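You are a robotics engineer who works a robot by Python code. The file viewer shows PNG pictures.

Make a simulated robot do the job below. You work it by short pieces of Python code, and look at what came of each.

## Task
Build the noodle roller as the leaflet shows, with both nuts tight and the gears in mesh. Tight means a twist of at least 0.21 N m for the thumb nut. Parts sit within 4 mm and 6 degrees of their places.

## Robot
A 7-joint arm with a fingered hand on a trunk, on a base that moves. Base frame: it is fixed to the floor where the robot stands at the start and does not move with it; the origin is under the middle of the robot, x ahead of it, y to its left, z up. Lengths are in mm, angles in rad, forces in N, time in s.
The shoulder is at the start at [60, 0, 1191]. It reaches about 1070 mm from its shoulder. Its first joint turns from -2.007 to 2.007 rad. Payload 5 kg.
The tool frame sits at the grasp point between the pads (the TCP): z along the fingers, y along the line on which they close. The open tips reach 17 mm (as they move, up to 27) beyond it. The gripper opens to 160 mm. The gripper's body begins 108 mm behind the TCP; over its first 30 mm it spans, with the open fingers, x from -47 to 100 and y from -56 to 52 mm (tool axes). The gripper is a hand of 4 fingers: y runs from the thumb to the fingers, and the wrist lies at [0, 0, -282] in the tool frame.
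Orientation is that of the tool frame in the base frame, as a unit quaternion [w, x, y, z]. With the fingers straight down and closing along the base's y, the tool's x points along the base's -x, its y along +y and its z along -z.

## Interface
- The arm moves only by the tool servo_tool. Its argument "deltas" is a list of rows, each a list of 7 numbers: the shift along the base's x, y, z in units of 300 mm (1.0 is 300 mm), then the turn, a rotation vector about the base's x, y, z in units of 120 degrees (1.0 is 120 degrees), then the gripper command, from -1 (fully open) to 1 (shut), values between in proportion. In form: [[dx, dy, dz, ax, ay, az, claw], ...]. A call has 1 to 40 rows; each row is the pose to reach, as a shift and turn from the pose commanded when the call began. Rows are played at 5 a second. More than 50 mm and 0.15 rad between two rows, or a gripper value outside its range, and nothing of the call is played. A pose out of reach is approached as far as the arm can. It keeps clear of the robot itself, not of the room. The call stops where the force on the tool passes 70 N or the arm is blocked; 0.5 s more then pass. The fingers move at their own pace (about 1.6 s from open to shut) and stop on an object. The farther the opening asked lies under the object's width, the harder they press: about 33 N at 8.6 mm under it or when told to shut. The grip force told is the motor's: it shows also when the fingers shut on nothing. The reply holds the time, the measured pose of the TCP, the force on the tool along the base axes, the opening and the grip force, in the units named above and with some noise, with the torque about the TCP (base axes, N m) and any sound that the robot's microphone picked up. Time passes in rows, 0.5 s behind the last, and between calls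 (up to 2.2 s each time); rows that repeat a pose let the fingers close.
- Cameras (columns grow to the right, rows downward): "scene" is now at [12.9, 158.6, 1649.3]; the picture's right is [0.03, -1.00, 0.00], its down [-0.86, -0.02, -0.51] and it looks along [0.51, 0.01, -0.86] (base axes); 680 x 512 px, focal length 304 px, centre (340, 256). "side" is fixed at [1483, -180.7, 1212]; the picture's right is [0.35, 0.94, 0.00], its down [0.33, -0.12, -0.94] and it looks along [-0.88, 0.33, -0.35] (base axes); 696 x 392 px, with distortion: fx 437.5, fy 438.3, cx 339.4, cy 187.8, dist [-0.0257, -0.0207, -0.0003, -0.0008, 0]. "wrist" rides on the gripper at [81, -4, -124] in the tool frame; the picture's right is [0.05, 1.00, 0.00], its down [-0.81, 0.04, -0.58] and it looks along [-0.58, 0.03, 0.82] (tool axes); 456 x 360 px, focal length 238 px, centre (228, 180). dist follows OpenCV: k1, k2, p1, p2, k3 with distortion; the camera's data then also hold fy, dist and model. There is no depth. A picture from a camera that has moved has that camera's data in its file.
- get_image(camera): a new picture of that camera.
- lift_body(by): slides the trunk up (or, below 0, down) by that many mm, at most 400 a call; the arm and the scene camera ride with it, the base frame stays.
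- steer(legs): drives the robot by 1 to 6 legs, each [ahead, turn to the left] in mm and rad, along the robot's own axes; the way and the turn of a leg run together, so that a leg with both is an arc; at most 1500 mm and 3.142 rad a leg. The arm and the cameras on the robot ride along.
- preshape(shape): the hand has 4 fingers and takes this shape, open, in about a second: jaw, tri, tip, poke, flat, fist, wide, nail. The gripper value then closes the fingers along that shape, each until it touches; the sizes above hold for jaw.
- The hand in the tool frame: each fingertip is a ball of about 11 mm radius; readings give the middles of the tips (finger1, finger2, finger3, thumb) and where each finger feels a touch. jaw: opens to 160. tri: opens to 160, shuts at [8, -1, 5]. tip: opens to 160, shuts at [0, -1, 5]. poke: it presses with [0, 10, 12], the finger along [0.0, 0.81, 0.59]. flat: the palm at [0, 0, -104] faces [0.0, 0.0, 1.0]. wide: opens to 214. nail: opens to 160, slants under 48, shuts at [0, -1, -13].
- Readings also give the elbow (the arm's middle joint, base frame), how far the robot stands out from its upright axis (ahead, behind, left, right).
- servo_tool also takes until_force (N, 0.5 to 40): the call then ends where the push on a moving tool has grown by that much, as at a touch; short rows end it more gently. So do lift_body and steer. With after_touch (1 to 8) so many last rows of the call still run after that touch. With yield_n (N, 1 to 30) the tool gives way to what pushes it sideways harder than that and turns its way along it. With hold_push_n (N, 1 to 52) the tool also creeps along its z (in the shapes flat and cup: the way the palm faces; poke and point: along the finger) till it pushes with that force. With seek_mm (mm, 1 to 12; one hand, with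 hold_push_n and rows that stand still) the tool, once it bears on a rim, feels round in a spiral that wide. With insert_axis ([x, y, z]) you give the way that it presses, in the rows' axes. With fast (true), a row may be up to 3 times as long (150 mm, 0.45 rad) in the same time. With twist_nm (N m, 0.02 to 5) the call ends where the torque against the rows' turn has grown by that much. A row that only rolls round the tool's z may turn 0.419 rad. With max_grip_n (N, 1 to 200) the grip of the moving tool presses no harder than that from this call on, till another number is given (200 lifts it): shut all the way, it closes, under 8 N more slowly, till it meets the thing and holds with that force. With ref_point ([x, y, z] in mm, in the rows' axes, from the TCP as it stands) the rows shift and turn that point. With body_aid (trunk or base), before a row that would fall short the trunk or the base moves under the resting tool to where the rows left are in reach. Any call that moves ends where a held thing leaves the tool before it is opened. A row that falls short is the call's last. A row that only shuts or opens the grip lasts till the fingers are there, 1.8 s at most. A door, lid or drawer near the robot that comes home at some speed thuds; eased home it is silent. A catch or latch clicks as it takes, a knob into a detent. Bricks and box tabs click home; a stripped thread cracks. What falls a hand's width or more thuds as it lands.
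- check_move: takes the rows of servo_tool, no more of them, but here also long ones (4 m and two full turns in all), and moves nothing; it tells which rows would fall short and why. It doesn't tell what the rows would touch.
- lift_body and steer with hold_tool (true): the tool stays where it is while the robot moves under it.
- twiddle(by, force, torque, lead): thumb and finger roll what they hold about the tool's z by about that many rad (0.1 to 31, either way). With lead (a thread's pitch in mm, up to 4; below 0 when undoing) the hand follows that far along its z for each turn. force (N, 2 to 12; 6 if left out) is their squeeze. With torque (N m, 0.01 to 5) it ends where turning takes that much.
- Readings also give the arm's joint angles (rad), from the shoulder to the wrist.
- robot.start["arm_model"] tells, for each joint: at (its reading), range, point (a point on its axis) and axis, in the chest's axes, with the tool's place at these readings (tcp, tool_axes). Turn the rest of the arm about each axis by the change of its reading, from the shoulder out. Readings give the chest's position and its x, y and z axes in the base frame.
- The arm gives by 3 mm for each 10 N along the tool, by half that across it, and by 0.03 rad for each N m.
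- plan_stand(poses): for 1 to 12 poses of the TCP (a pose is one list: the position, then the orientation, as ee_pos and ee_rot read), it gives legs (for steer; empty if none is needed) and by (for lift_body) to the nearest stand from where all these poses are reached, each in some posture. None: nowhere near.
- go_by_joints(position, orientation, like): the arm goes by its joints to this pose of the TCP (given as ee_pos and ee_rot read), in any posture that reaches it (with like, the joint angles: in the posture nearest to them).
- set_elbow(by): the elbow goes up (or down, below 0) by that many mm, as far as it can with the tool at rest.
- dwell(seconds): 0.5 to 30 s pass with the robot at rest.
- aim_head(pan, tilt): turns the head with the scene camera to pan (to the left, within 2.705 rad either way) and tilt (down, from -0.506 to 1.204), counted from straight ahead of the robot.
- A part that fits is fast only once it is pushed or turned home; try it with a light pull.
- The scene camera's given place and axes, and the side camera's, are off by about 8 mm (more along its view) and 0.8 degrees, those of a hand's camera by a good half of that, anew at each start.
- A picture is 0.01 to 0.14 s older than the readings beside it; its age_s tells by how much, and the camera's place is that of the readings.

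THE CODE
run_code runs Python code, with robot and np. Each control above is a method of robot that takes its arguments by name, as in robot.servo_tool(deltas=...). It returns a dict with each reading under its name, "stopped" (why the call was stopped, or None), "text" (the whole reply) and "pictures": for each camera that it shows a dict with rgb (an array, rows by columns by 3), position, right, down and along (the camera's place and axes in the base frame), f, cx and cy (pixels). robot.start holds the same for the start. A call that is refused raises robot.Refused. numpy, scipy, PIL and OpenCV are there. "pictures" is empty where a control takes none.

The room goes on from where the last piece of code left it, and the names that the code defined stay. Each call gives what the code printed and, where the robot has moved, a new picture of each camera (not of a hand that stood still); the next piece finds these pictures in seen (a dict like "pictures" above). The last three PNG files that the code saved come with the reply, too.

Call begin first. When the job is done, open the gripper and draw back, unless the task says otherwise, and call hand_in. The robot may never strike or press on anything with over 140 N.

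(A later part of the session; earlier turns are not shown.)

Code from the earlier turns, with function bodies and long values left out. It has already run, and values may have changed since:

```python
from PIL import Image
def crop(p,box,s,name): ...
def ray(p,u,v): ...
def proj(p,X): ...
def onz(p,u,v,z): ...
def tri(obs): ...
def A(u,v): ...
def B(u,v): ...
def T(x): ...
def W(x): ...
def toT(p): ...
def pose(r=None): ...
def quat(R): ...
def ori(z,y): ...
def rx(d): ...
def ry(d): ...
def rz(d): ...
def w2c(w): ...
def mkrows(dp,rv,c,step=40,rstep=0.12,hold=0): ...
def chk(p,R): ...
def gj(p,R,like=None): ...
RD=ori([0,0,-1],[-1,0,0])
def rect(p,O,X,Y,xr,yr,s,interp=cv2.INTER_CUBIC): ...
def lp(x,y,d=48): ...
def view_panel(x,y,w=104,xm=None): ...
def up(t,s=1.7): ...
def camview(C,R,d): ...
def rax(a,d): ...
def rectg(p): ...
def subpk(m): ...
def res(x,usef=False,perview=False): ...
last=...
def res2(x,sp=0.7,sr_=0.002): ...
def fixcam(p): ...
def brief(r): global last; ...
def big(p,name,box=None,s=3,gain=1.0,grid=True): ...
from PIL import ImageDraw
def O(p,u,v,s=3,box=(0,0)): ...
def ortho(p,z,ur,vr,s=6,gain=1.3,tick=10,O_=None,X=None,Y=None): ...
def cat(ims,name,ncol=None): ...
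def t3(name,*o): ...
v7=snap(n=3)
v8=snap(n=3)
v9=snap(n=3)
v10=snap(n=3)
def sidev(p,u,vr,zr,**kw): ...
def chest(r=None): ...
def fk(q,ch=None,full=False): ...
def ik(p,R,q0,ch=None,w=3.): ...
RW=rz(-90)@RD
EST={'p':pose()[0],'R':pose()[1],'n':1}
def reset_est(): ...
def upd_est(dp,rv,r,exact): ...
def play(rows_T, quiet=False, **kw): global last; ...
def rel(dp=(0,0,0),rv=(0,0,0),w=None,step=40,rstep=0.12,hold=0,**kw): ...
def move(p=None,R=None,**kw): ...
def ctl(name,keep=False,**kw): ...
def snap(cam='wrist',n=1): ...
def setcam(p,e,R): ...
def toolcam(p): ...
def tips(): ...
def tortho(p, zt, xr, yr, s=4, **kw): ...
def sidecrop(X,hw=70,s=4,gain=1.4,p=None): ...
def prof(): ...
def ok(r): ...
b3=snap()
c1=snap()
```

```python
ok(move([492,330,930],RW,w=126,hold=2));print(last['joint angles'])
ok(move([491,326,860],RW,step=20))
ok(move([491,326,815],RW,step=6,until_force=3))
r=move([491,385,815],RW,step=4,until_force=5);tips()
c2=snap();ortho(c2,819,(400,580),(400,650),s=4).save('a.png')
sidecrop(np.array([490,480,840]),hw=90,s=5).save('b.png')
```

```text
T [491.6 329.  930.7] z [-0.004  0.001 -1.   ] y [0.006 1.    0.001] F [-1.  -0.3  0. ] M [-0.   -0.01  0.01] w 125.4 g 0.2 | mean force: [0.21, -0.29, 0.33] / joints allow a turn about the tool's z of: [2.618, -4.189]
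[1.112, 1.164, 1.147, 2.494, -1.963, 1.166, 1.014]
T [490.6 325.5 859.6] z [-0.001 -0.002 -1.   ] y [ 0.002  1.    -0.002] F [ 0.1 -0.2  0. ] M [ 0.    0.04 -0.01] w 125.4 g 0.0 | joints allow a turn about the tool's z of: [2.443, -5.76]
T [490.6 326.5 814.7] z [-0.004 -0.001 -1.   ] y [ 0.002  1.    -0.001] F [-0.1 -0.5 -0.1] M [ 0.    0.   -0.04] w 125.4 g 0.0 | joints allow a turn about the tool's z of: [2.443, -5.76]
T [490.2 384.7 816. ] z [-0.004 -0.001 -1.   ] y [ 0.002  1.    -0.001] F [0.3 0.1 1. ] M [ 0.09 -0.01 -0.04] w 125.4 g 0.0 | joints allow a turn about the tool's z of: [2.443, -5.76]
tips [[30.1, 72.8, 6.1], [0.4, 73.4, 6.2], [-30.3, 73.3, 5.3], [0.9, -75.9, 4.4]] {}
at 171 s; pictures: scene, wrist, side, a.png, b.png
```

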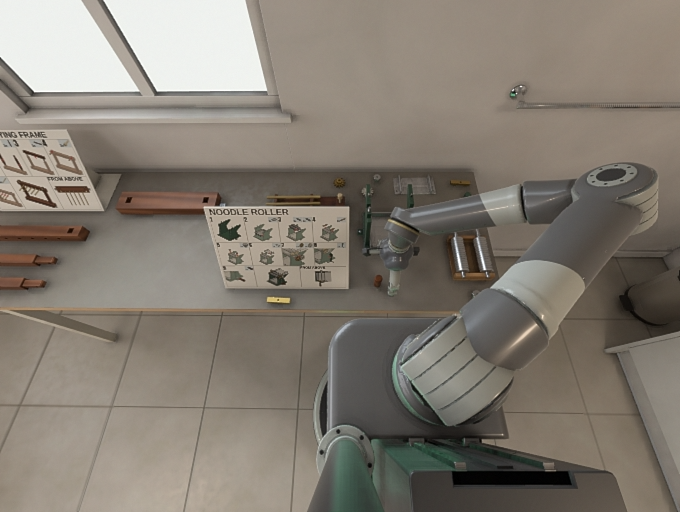

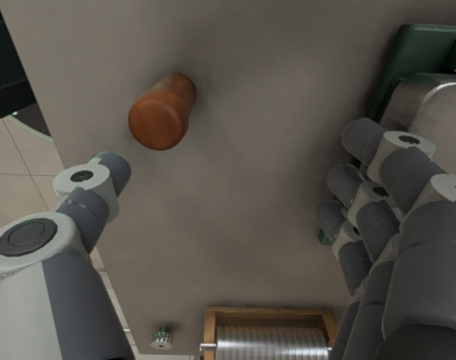

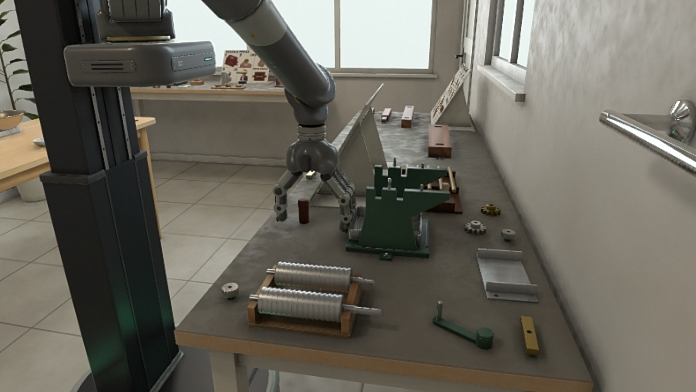

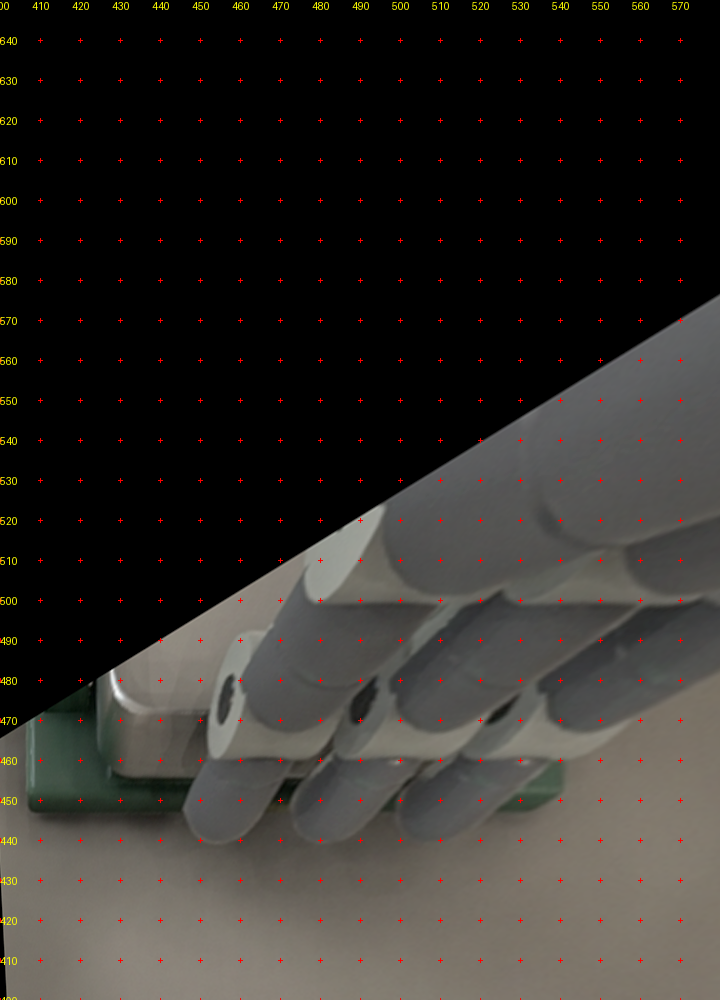

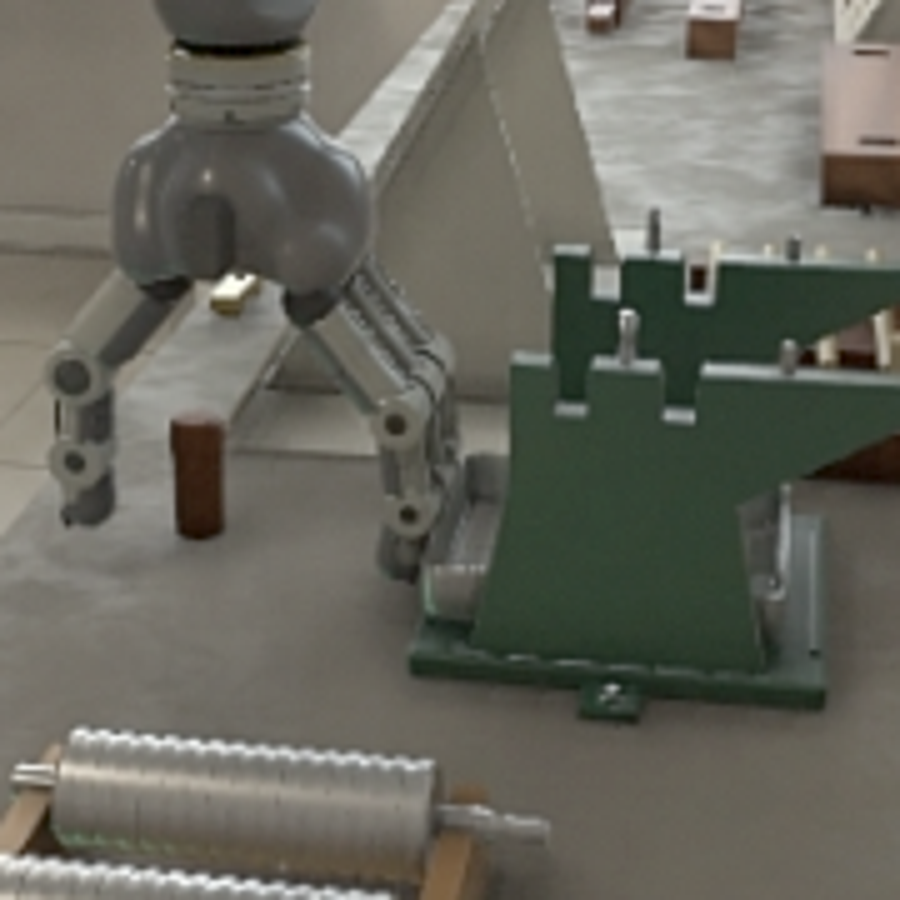

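```python
r=move([491,395,815],RW,step=1.5,until_force=4,hold=1);tips()
rel([0,-6,0]);ok(rel([0,0,100],step=25))
ok(move([490,470,980],RD,w=160,hold=2));c1=snap()
ok(move([490,580,980],RD,w=160,hold=2));c2=snap()
cat([ortho(c1,815,(400,580),(450,660),s=4),ortho(c2,815,(400,580),(450,660),s=4)],'a.png')
sidecrop(np.array([490,555,840]),hw=60,s=7).save('b.png')
```

```text
T [490.3 396.3 815.3] z [-0.004 -0.001 -1.   ] y [ 0.002  1.    -0.001] F [0.2 0.7 0.1] M [ 0.02 -0.02  0.  ] w 125.4 g 0.0 | touch: [-, [-0.5, 86.1, -3.4], -, -] / joints allow a turn about the tool's z of: [2.443, -5.76]
tips [[30.1, 72.8, 6.1], [0.4, 73.4, 6.2], [-30.3, 73.3, 5.3], [0.9, -75.9, 4.4]] {'touch': [None, [-0.5, 86.1, -3.4], None, None]}
T [490.1 389.6 813.6] z [-0.004 -0.001 -1.   ] y [ 0.002  1.    -0.001] F [-0.1  0.7 -0.5] M [-0.01  0.   -0.04] w 125.4 g 0.0 | joints allow a turn about the tool's z of: [2.443, -5.76]
T [492.  387.9 913.7] z [-0.004 -0.001 -1.   ] y [ 0.002  1.    -0.001] F [-0.2  0.6  0.5] M [ 0.02 -0.03  0.01] w 125.4 g 0.1 | joints allow a turn about the tool's z of: [2.618, -4.014]
T [490.6 469.1 980.8] z [-0.002  0.001 -1.   ] y [-1.     0.001  0.002] F [0.3 1.6 1. ] M [-0.01 -0.02 -0.03] w 159.7 g 0.0 | mean force: [-0.23, 0.09, -0.23] / joints allow a turn about the tool's z of: [3.84, -2.094]
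T [489.6 580.7 980.1] z [-0.004 -0.002 -1.   ] y [-1.     0.006  0.004] F [-0.1  0.4  0. ] M [-0.02  0.05 -0.02] w 159.7 g 0.1 | mean force: [0.36, 0.34, -0.05] / joints allow a turn about the tool's z of: [4.189, -1.745]
at 179 s; pictures: scene, wrist, side, a.png, b.png
```

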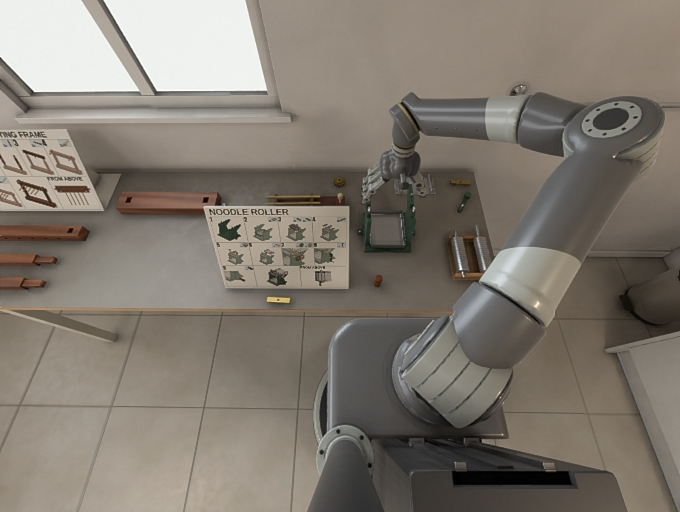

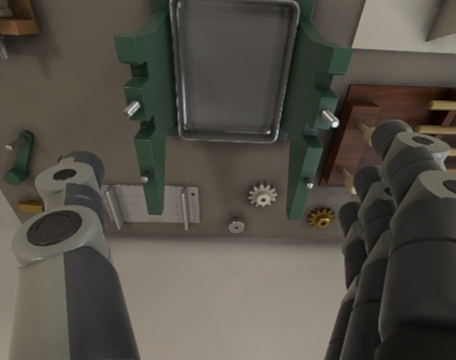

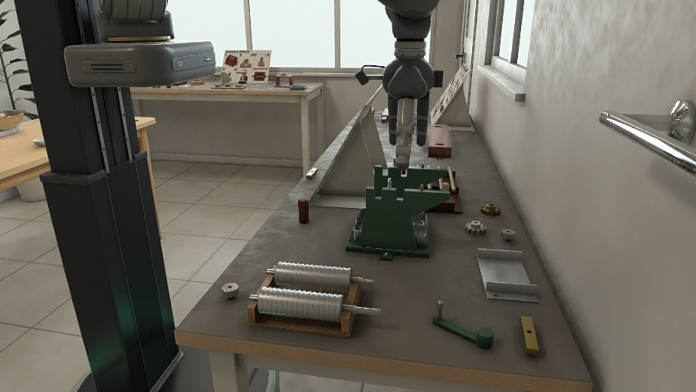

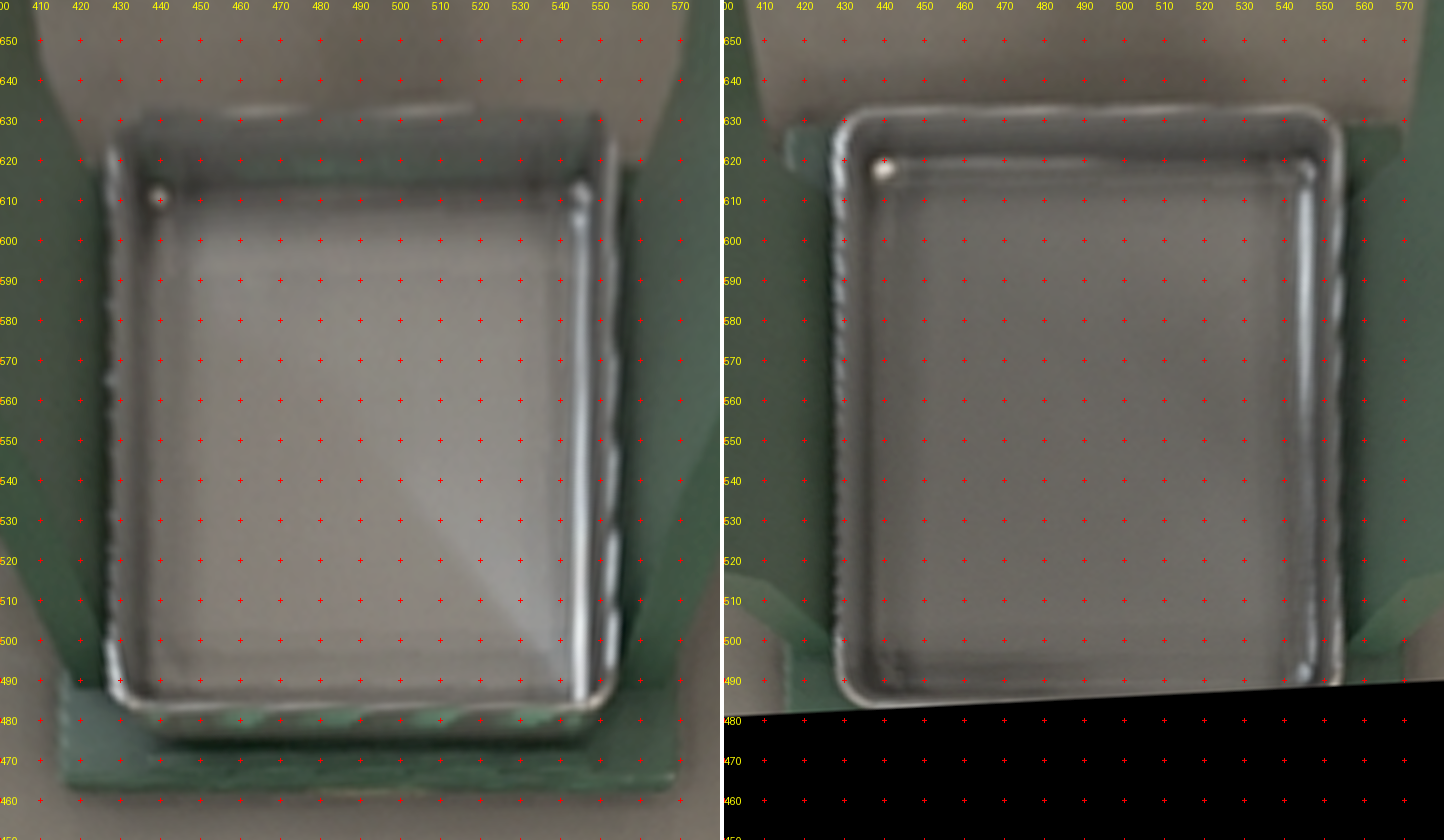

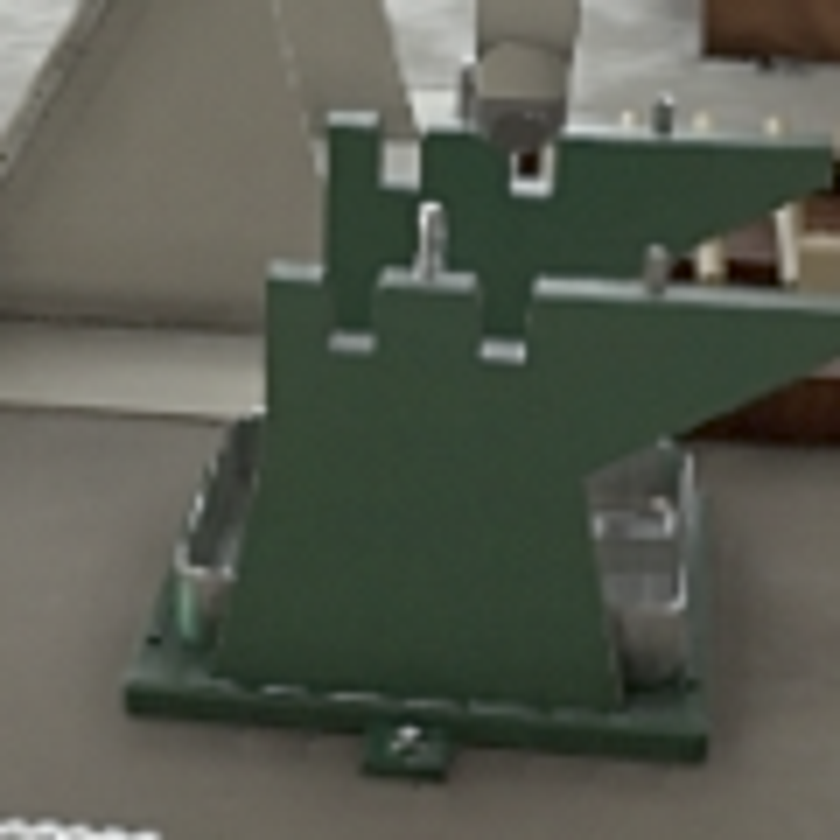

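```python
ok(move([491,432,950],RW,w=126,hold=1))
ok(move([491,432,850],RW,step=20,quiet=True))
ok(move([491,432,817],RW,step=6,until_force=3))
ok(move([491,424,817],RW,step=3,until_force=3))
for i in range(6):
    r=rel([0,-0.8,0],hold=1,quiet=True);print(EST['p'],r.get('touch'))
    if r.get('touch'):break
r=rel([0,-1.3,0],hold=1);
rel([0,8,0],quiet=True);ok(rel([0,0,100],step=25,quiet=True))
ok(move([490,470,980],RD,w=160,hold=2));c1=snap()
ok(move([490,560,980],RD,w=160,hold=2));c2=snap()
cat([ortho(c1,815,(400,580),(450,660),s=4),ortho(c2,815,(400,580),(450,660),s=4)],'a.png')
```

```text
T [491.7 432.8 949.4] z [ 0.005 -0.005 -1.   ] y [ 0.002  1.    -0.005] F [-0.1 -0.2  0.3] M [ 0.    0.01 -0.03] w 123.2 g 0.0 | joints allow a turn about the tool's z of: [2.269, -3.665]
T [490.  431.6 816.8] z [ 0.006  0.002 -1.   ] y [0.    1.    0.002] F [ 0.2 -0.6  0.4] M [-0.01 -0.02 -0.02] w 123.2 g 0.0 | joints allow a turn about the tool's z of: [2.443, -4.014]
T [491.7 423.5 817.3] z [ 0.005  0.004 -1.   ] y [-0.002  1.     0.004] F [-0.6  0.8  0.2] M [-0.03 -0.02  0.03] w 123.2 g 0.2 | joints allow a turn about the tool's z of: [2.443, -4.189]
[491.107 422.932 817.008] None
[491.372 422.132 816.926] None
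[491.574 421.509 816.861] None
[491.729 420.867 816.769] None
[491.538 420.256 816.855] None
[491.856 419.374 817.184] None
T [490.5 418.2 816.2] z [ 0.007  0.004 -1.   ] y [0.    1.    0.004] F [ 0.2  1.2 -0.2] M [0.02 0.01 0.03] w 123.2 g 0.1 | joints allow a turn about the tool's z of: [2.443, -4.189]
T [489.9 468.9 980.9] z [ 0.003  0.001 -1.   ] y [-1.    -0.003 -0.003] F [-0.   0.6 -0.2] M [ 0.   -0.02 -0.03] w 160.0 g 0.0 | mean force: [-0.08, -0.21, -0.35] / joints allow a turn about the tool's z of: [3.84, -2.094]
T [489.4 560.3 979.3] z [ 0.002 -0.005 -1.   ] y [-1.    -0.    -0.002] F [ 0.1 -0.3  0. ] M [-0.02  0.03 -0.03] w 160.0 g 0.0 | mean force: [-0.03, 0.05, 0.06] / joints allow a turn about the tool's z of: [6.109, -1.92]
at 197 s; pictures: scene, wrist, side, a.png
```

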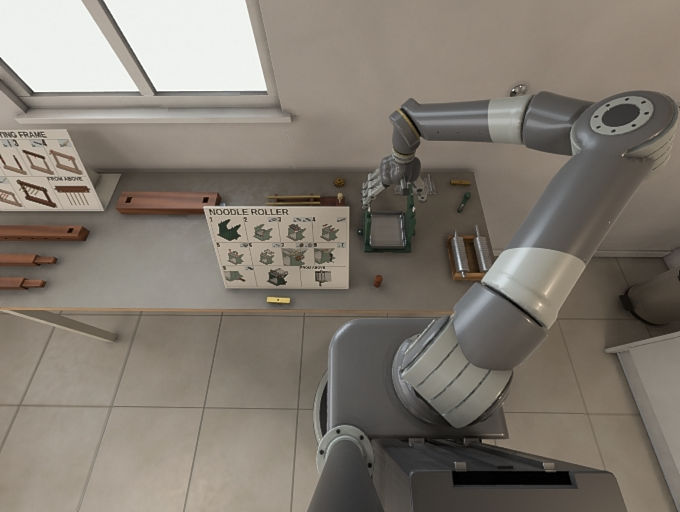

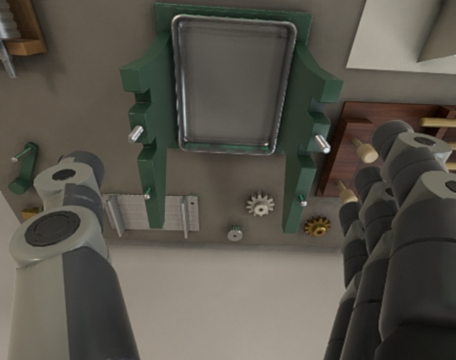

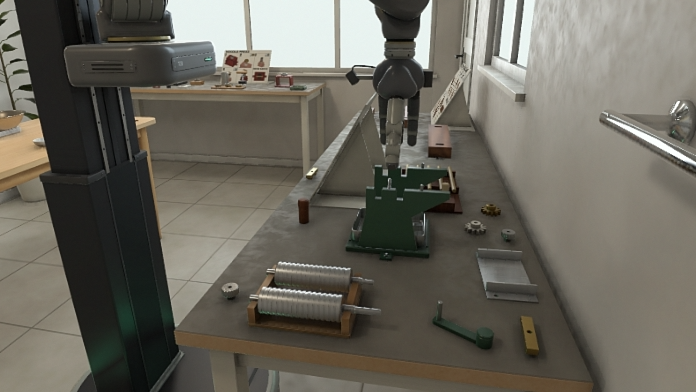

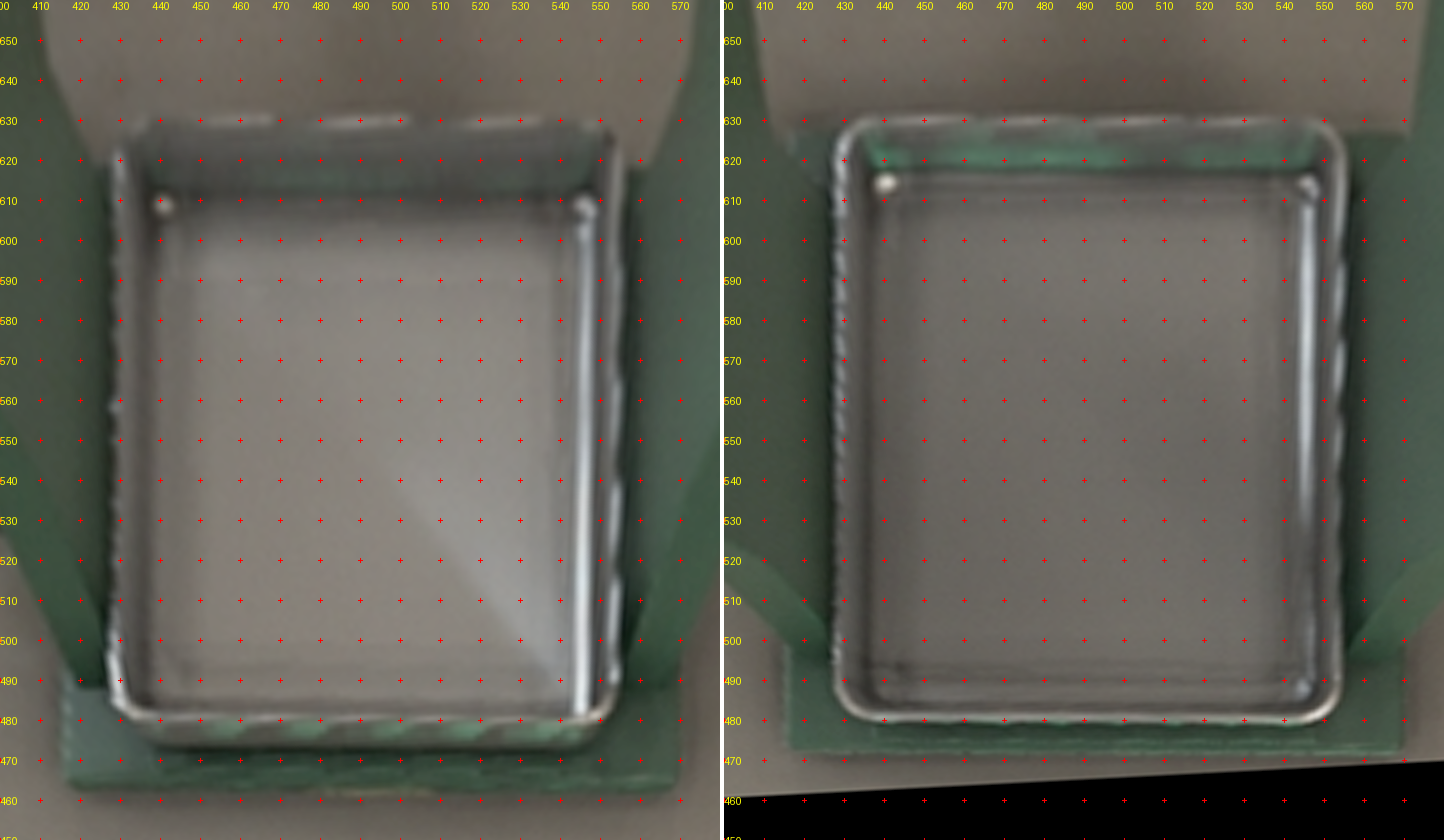

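```python
def circ(c,ax,r,n=40):
    ax=np.array(ax,float);ax/=np.linalg.norm(ax);a=np.cross(ax,[0.3,0.5,0.81]);a/=np.linalg.norm(a);b=np.cross(ax,a)
    t=np.linspace(0,2*np.pi,n+1)[:,None];return np.array(c,float)+r*(np.cos(t)*a+np.sin(t)*b)
def cyl(p,a,b,r):
    a=np.array(a,float);b=np.array(b,float);ax=(b-a)/np.linalg.norm(b-a)
    d=p['position']-a;d-=ax*(d@ax);D=np.linalg.norm(d);d/=D;e=np.cross(ax,d);cs=min(r/D,1);sn=np.sqrt(1-cs*cs)
    return [circ(a,ax,r),circ(b,ax,r)]+[np.array([a+r*(cs*d+s*sn*e),b+r*(cs*d+s*sn*e)]) for s in(1,-1)]
def over(p,lines,box=None,s=5,gain=1.3,col=(255,0,0),pad=15):
    uv=[proj(p,l) for l in lines];H,Wd=p['rgb'].shape[:2]
    if box is None:
        al=np.vstack(uv);box=(int(max(0,al[:,0].min()-pad)),int(max(0,al[:,1].min()-pad)),int(min(Wd,al[:,0].max()+pad)),int(min(H,al[:,1].max()+pad)))
    im=big(p,None,box,s,gain);d=ImageDraw.Draw(im)
    for l in uv: d.line([tuple(x) for x in (l-box[:2])*s],fill=col,width=1)
    return im
def roller(p,c,ax,Lend):
    c=np.array(c,float);ax=np.array(ax,float)
    return cyl(p,c-63*ax,c+63*ax,20)+cyl(p,c-83*ax,c-63*ax,5)+cyl(p,c+63*ax,c+83*ax,5)+cyl(p,c+83*ax,c+Lend*ax,4)
def both(p,z=819): return roller(p,[736,445,z],[0,1,0],103)+roller(p,[814,445,z],[0,1,0],125)
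cat([over(p,both(p),s=4) for p in (v7,v8,v10,v9)],'a.png',2)
```

```text
at 197 s; pictures: none, as the robot has not moved
```

View /workdir/runs/start0/a.png

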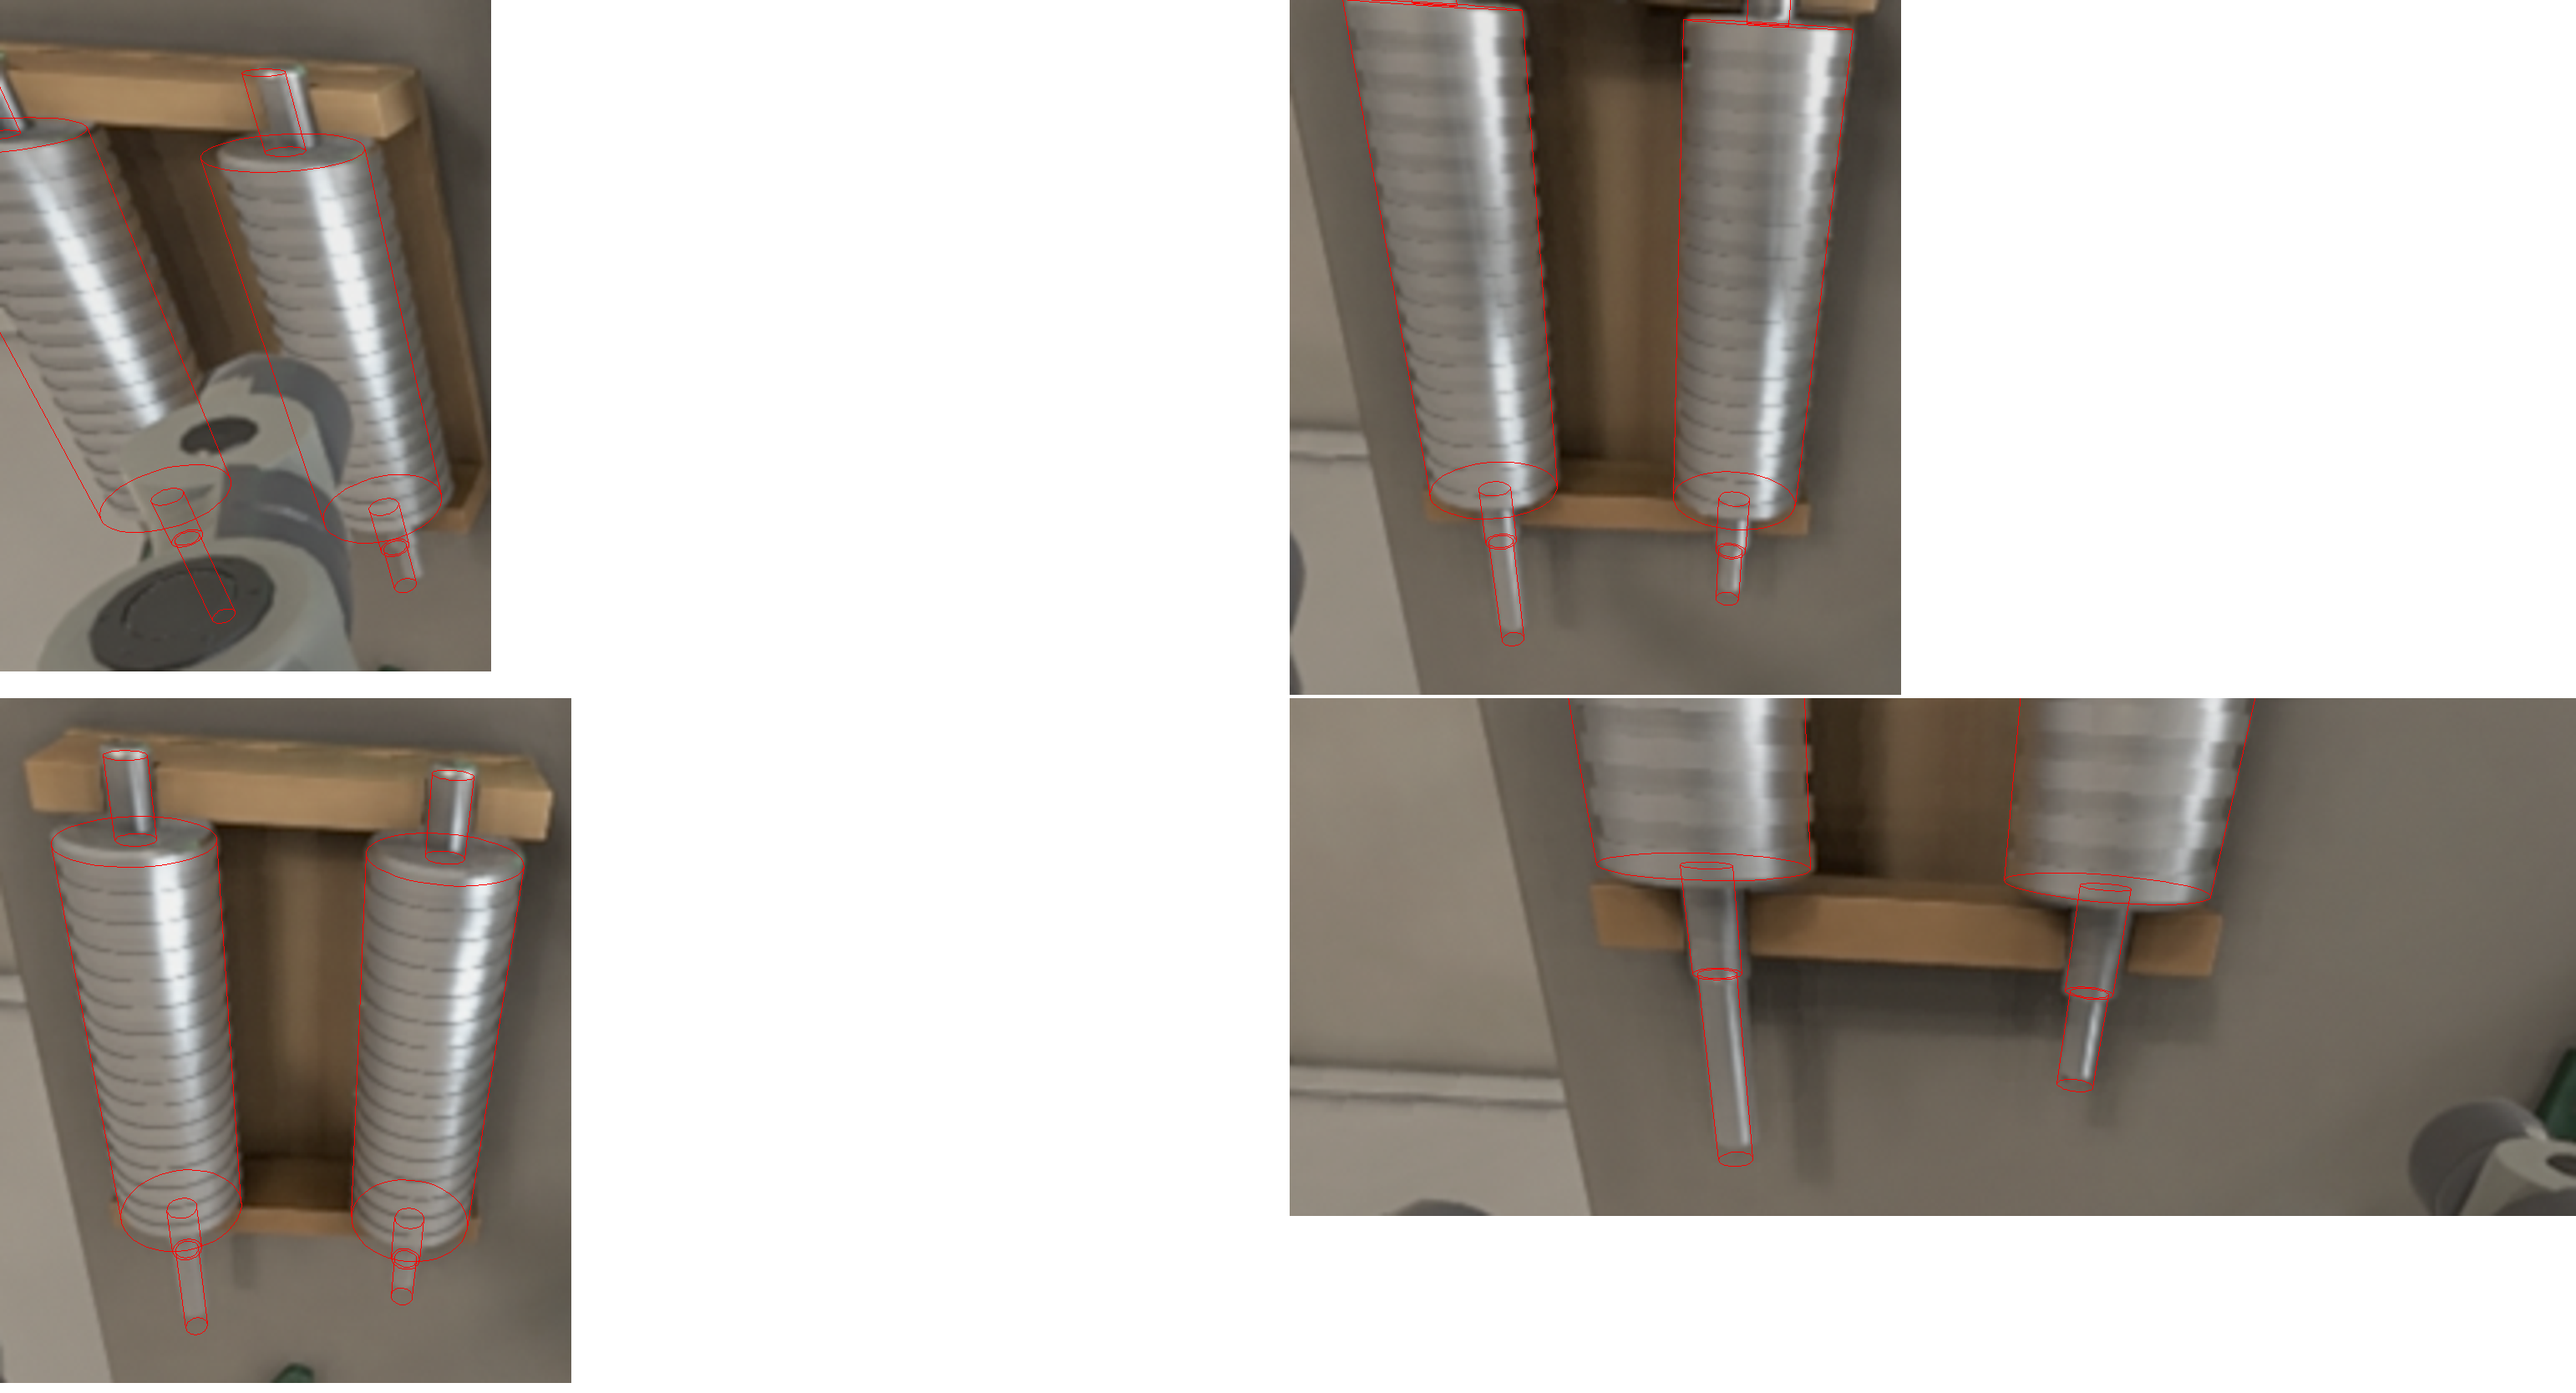

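```python
def cat(ims,name,ncol=None):
    ncol=ncol or len(ims);rows=[ims[i:i+ncol] for i in range(0,len(ims),ncol)]
    Wd=max(sum(i.width+4 for i in r) for r in rows);H=sum(max(i.height for i in r)+4 for r in rows)
    o=Image.new('RGB',(Wd,H),(255,255,255));y=0
    for r in rows:
        x=0
        for i in r:o.paste(i,(x,y));x+=i.width+4
        y+=max(i.height for i in r)+4
    k=max(o.size)/1900
    if k>1:o=o.resize((int(o.width/k),int(o.height/k)),Image.LANCZOS);print('scaled by',1/k)
    o.save(name)
def roller(p,c,ax,Lend):
    c=np.array(c,float);ax=np.array(ax,float)
    return cyl(p,c-64.5*ax,c+64.5*ax,20.5)+cyl(p,c-85*ax,c-64.5*ax,5.7)+cyl(p,c+64.5*ax,c+84*ax,5.7)+cyl(p,c+84*ax,c+Lend*ax,4.2)
def both(p,z=813): return roller(p,[736,446,z],[0,1,0],104)+roller(p,[815,446,z],[0,1,0],126)
cat([over(p,both(p),s=3.5) for p in (v7,v8,v10)]+[over(v9,both(v9),s=4,box=(100,0,340,150))],'a.png',3)
```

```text
at 197 s; pictures: a.png
```

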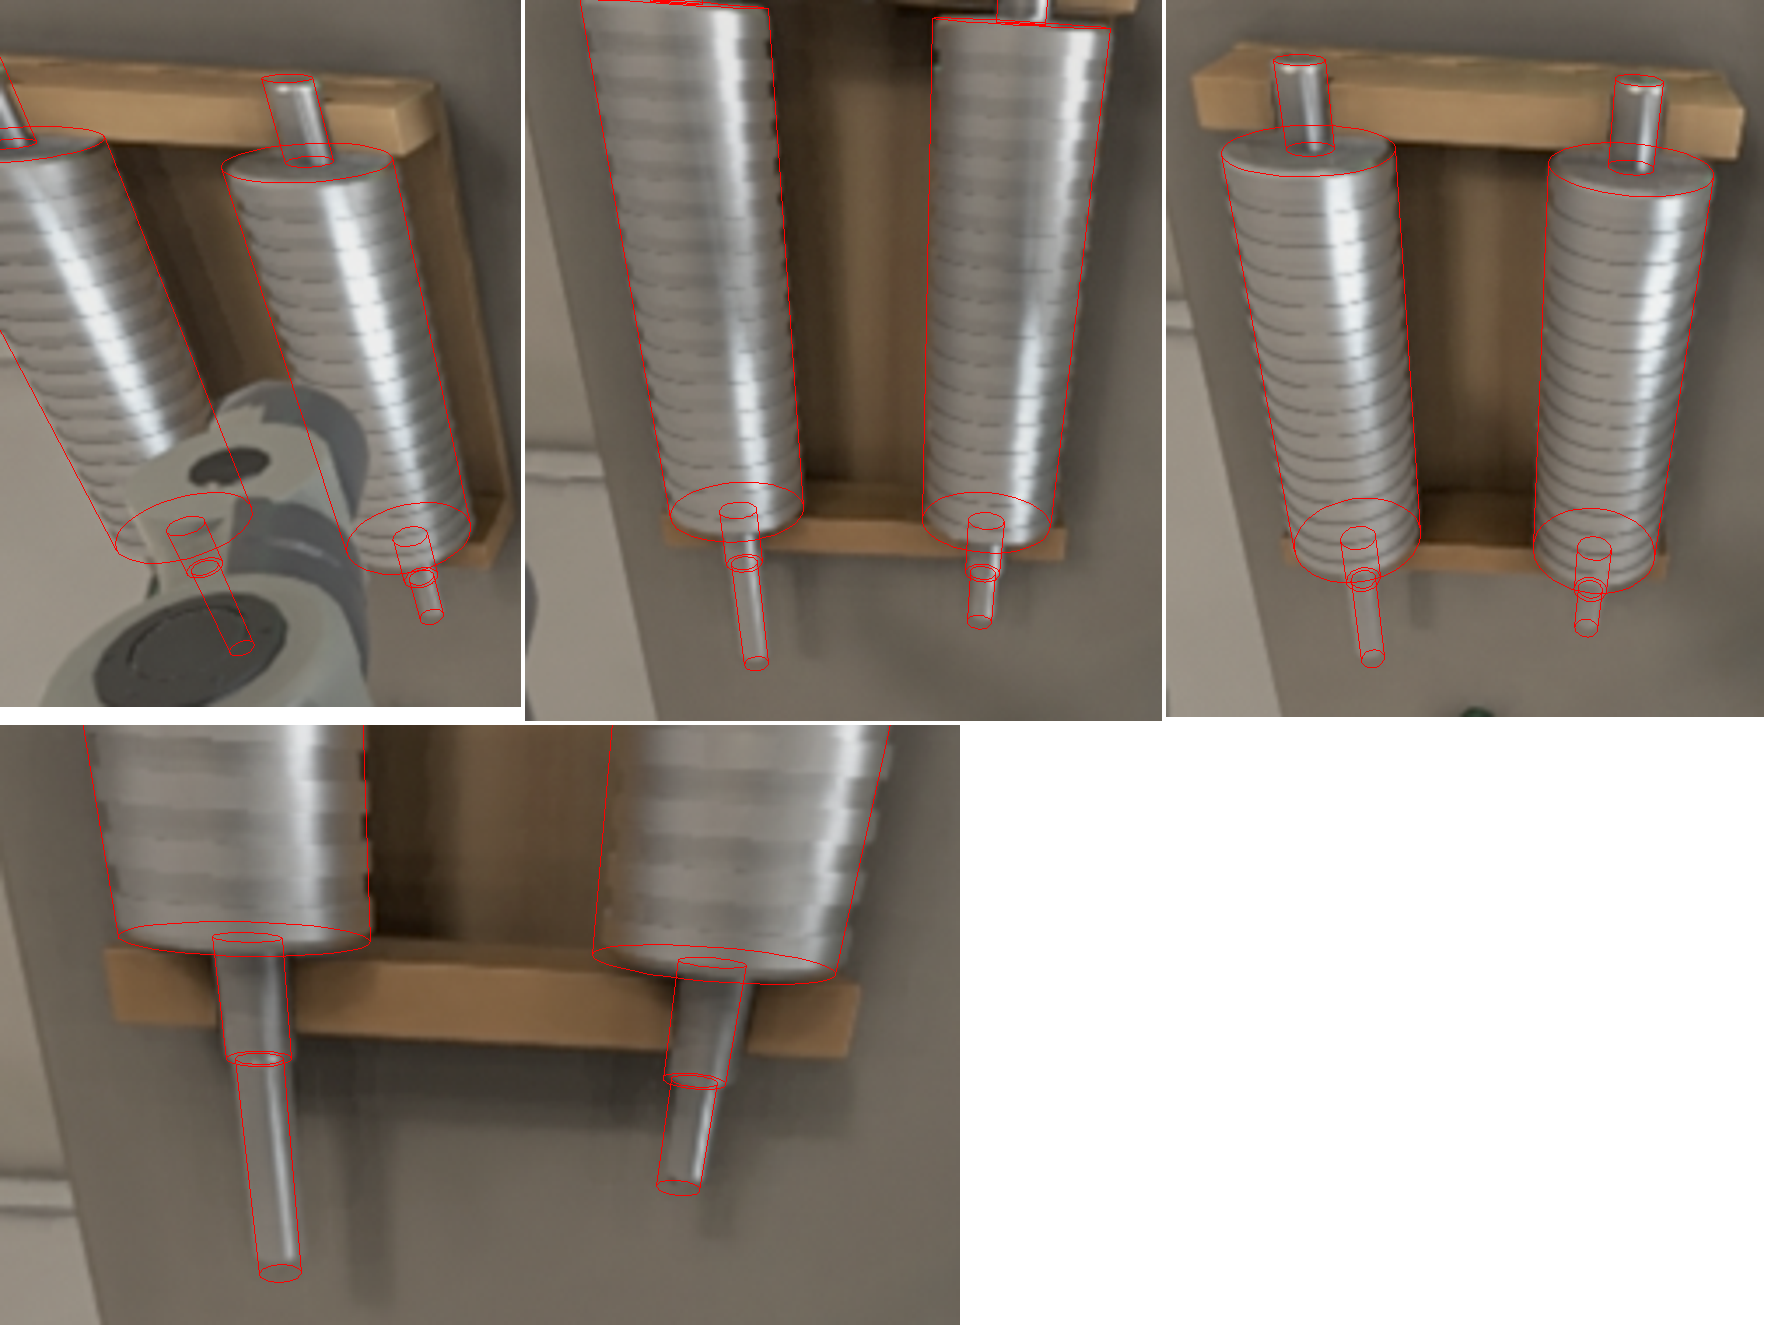

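```python
ok(move([735,447,980],RD,w=49,hold=2,quiet=True))
ok(move([735,447,865],RD,step=25,hold=2));d0=snap();tips()
r=move([735,447,815],RD,step=4,until_force=3);tips();d1=snap()
cat([over(p,both(p),s=2,box=(0,0,456,360)) for p in (d0,d1)],'a.png')
sidecrop(EST['p']+[0,0,20],hw=90,s=5).save('b.png')
```

```text
T [735.4 447.7 864.6] z [ 0.002 -0.001 -1.   ] y [-1.    -0.003 -0.002] F [ 1.  -0.5  0.5] M [-0.02  0.03 -0.02] w 49.3 g 0.0 | mean force: [0.02, -0.13, -0.58] / joints allow a turn about the tool's z of: [4.712, -1.571]
tips [[30.0, 34.2, 6.3], [0.1, 34.4, 5.4], [-30.6, 35.1, 5.9], [-0.4, -36.5, 4.6]] {}
T [733.4 445.5 814.8] z [ 0.002 -0.001 -1.   ] y [-1.    -0.003 -0.002] F [ 0.4 -0.   0.2] M [0.02 0.01 0.  ] w 49.3 g 0.1 | joints allow a turn about the tool's z of: [4.712, -1.571]
tips [[30.0, 34.2, 6.3], [0.1, 34.4, 5.4], [-30.6, 35.1, 5.9], [-0.4, -36.5, 4.6]] {}
at 204 s; pictures: scene, wrist, side, a.png, b.png
```

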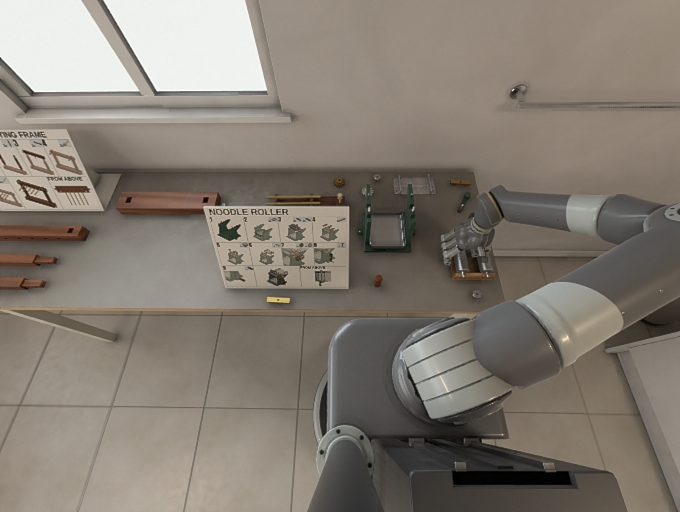

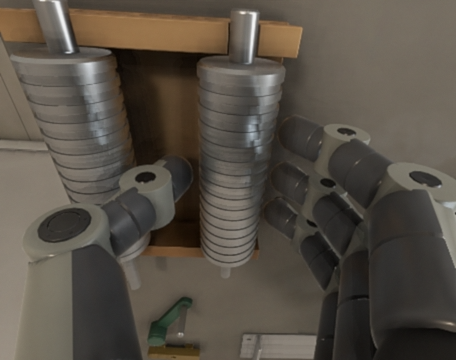

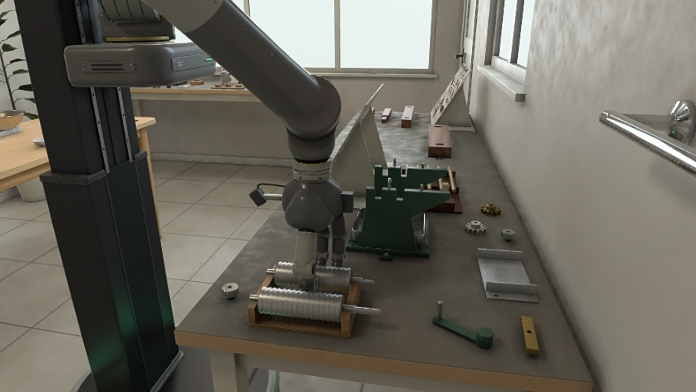

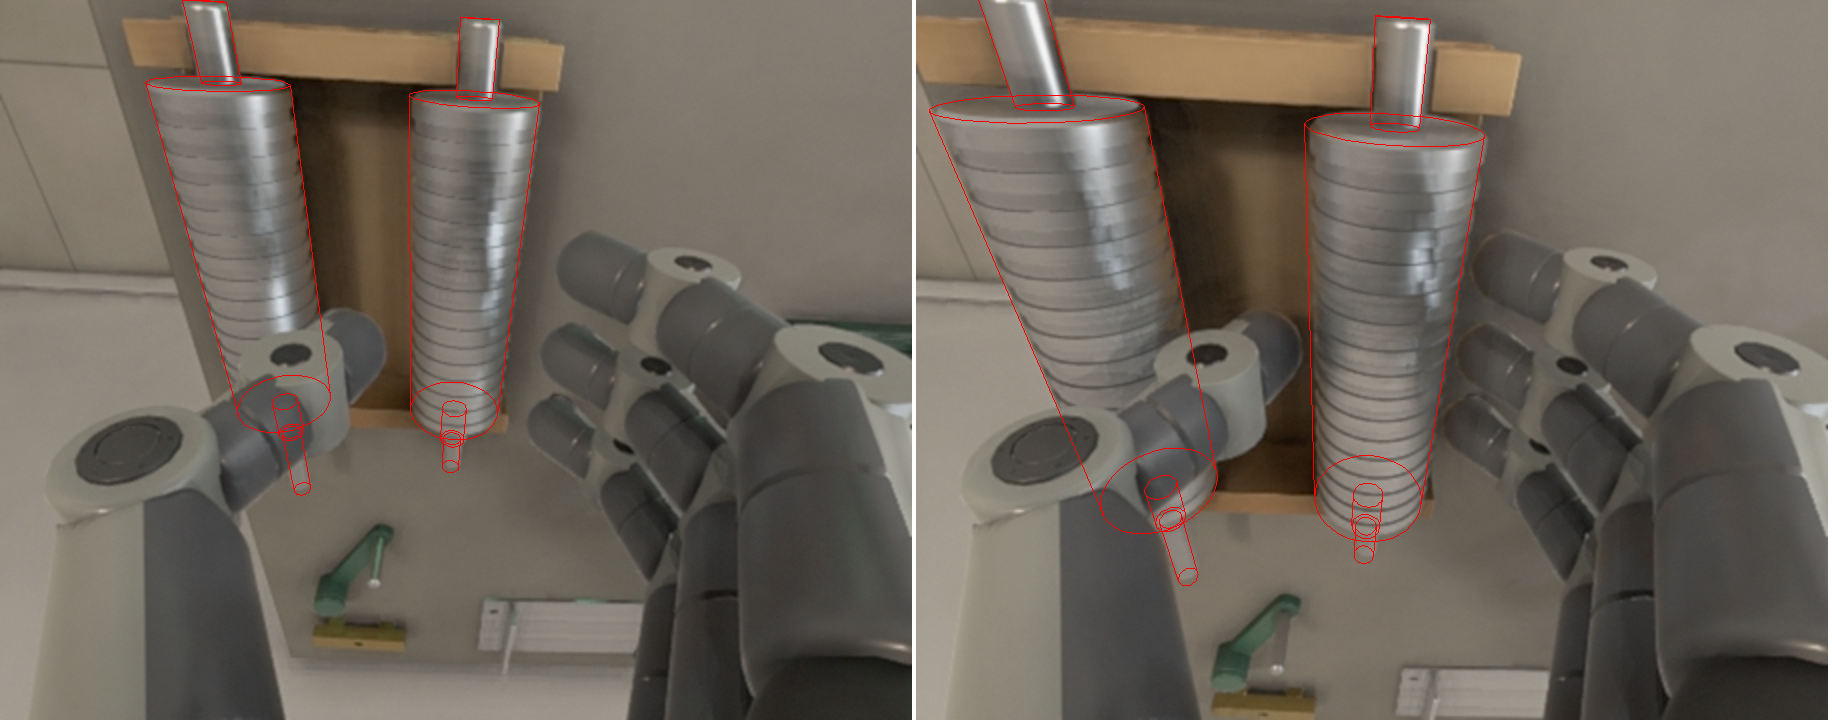

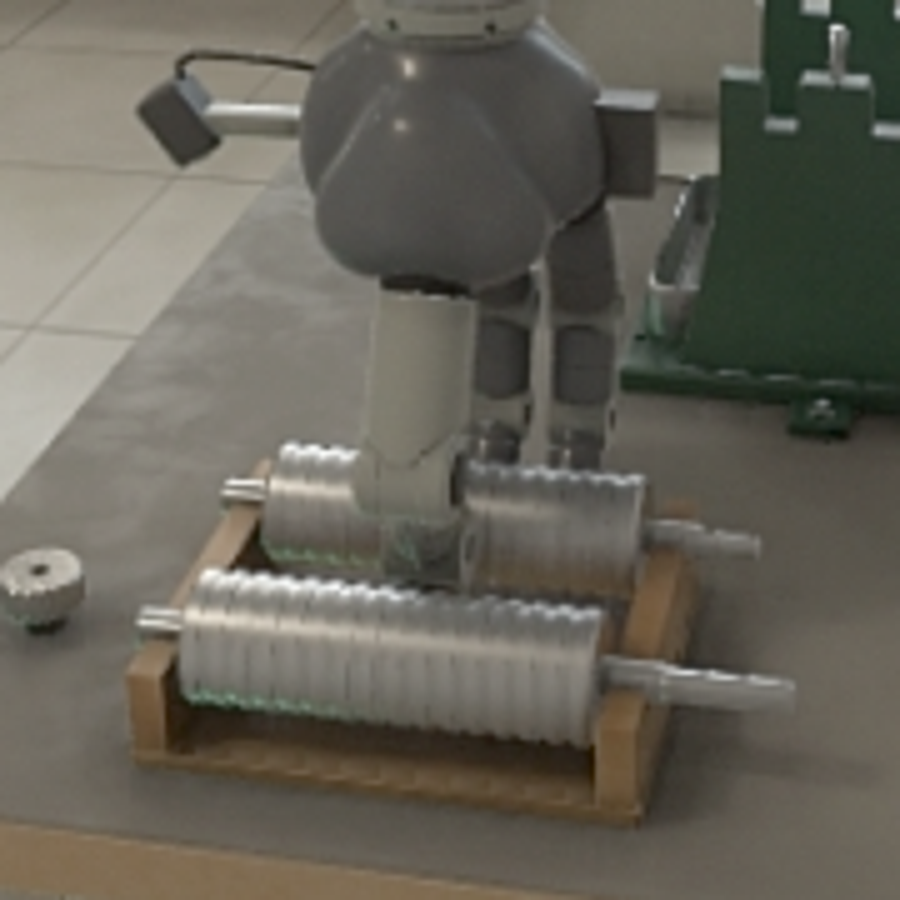

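```python
r=rel(w=0,hold=3,max_grip_n=30);tips();d2=snap()
r=rel([0,0,12],step=3,hold=4);tips();d3=snap()
def troller(p,c=(0,0,0),ax=(-1,0,0),L=103):
    q=toolcam(p);return over(q,roller(q,c,np.array(ax,float)/np.linalg.norm(ax),L),s=2,box=(0,0,456,360))
cat([troller(p,(1,-1,1)) for p in (d2,d3)],'a.png')
```

```text
T [733.8 445.7 814.3] z [ 0.002 -0.001 -1.   ] y [-1.    -0.003 -0.002] F [-0.2 -0.3 -1.6] M [-0.02  0.02  0.  ] w 36.6 g 29.8 | mean force: [-0.21, 0.24, -0.04] / touch: [[29.4, 21.2, 4.0], [0.3, 19.7, 3.3], [-30.1, 19.9, 4.6], [-0.1, -20.5, 1.4]] / joints allow a turn about the tool's z of: [4.712, -1.571]
tips [[30.1, 26.4, 5.9], [0.2, 27.2, 6.3], [-30.4, 27.1, 5.9], [0.2, -29.0, 2.4]] {'touch': [[29.4, 21.2, 4.0], [0.3, 19.7, 3.3], [-30.1, 19.9, 4.6], [-0.1, -20.5, 1.4]]}
T [733.9 445.9 826.9] z [ 0.001 -0.003 -1.   ] y [-1.     0.001 -0.001] F [-0.4 -0.3 -5.1] M [0.02 0.   0.03] w 36.6 g 30.2 | mean force: [0.01, 0.09, -4.94] / touch: [[29.7, 20.2, 3.2], [-0.6, 19.8, 4.1], [-30.1, 20.0, 3.9], [-0.4, -19.8, 1.6]] / joints allow a turn about the tool's z of: [4.712, -1.571]
tips [[30.1, 26.4, 5.9], [0.2, 27.2, 6.3], [-30.4, 27.1, 5.9], [0.2, -29.0, 2.4]] {'touch': [[29.7, 20.2, 3.2], [-0.6, 19.8, 4.1], [-30.1, 20.0, 3.9], [-0.4, -19.8, 1.6]]}
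at 209 s; pictures: scene, wrist, side, a.png
```

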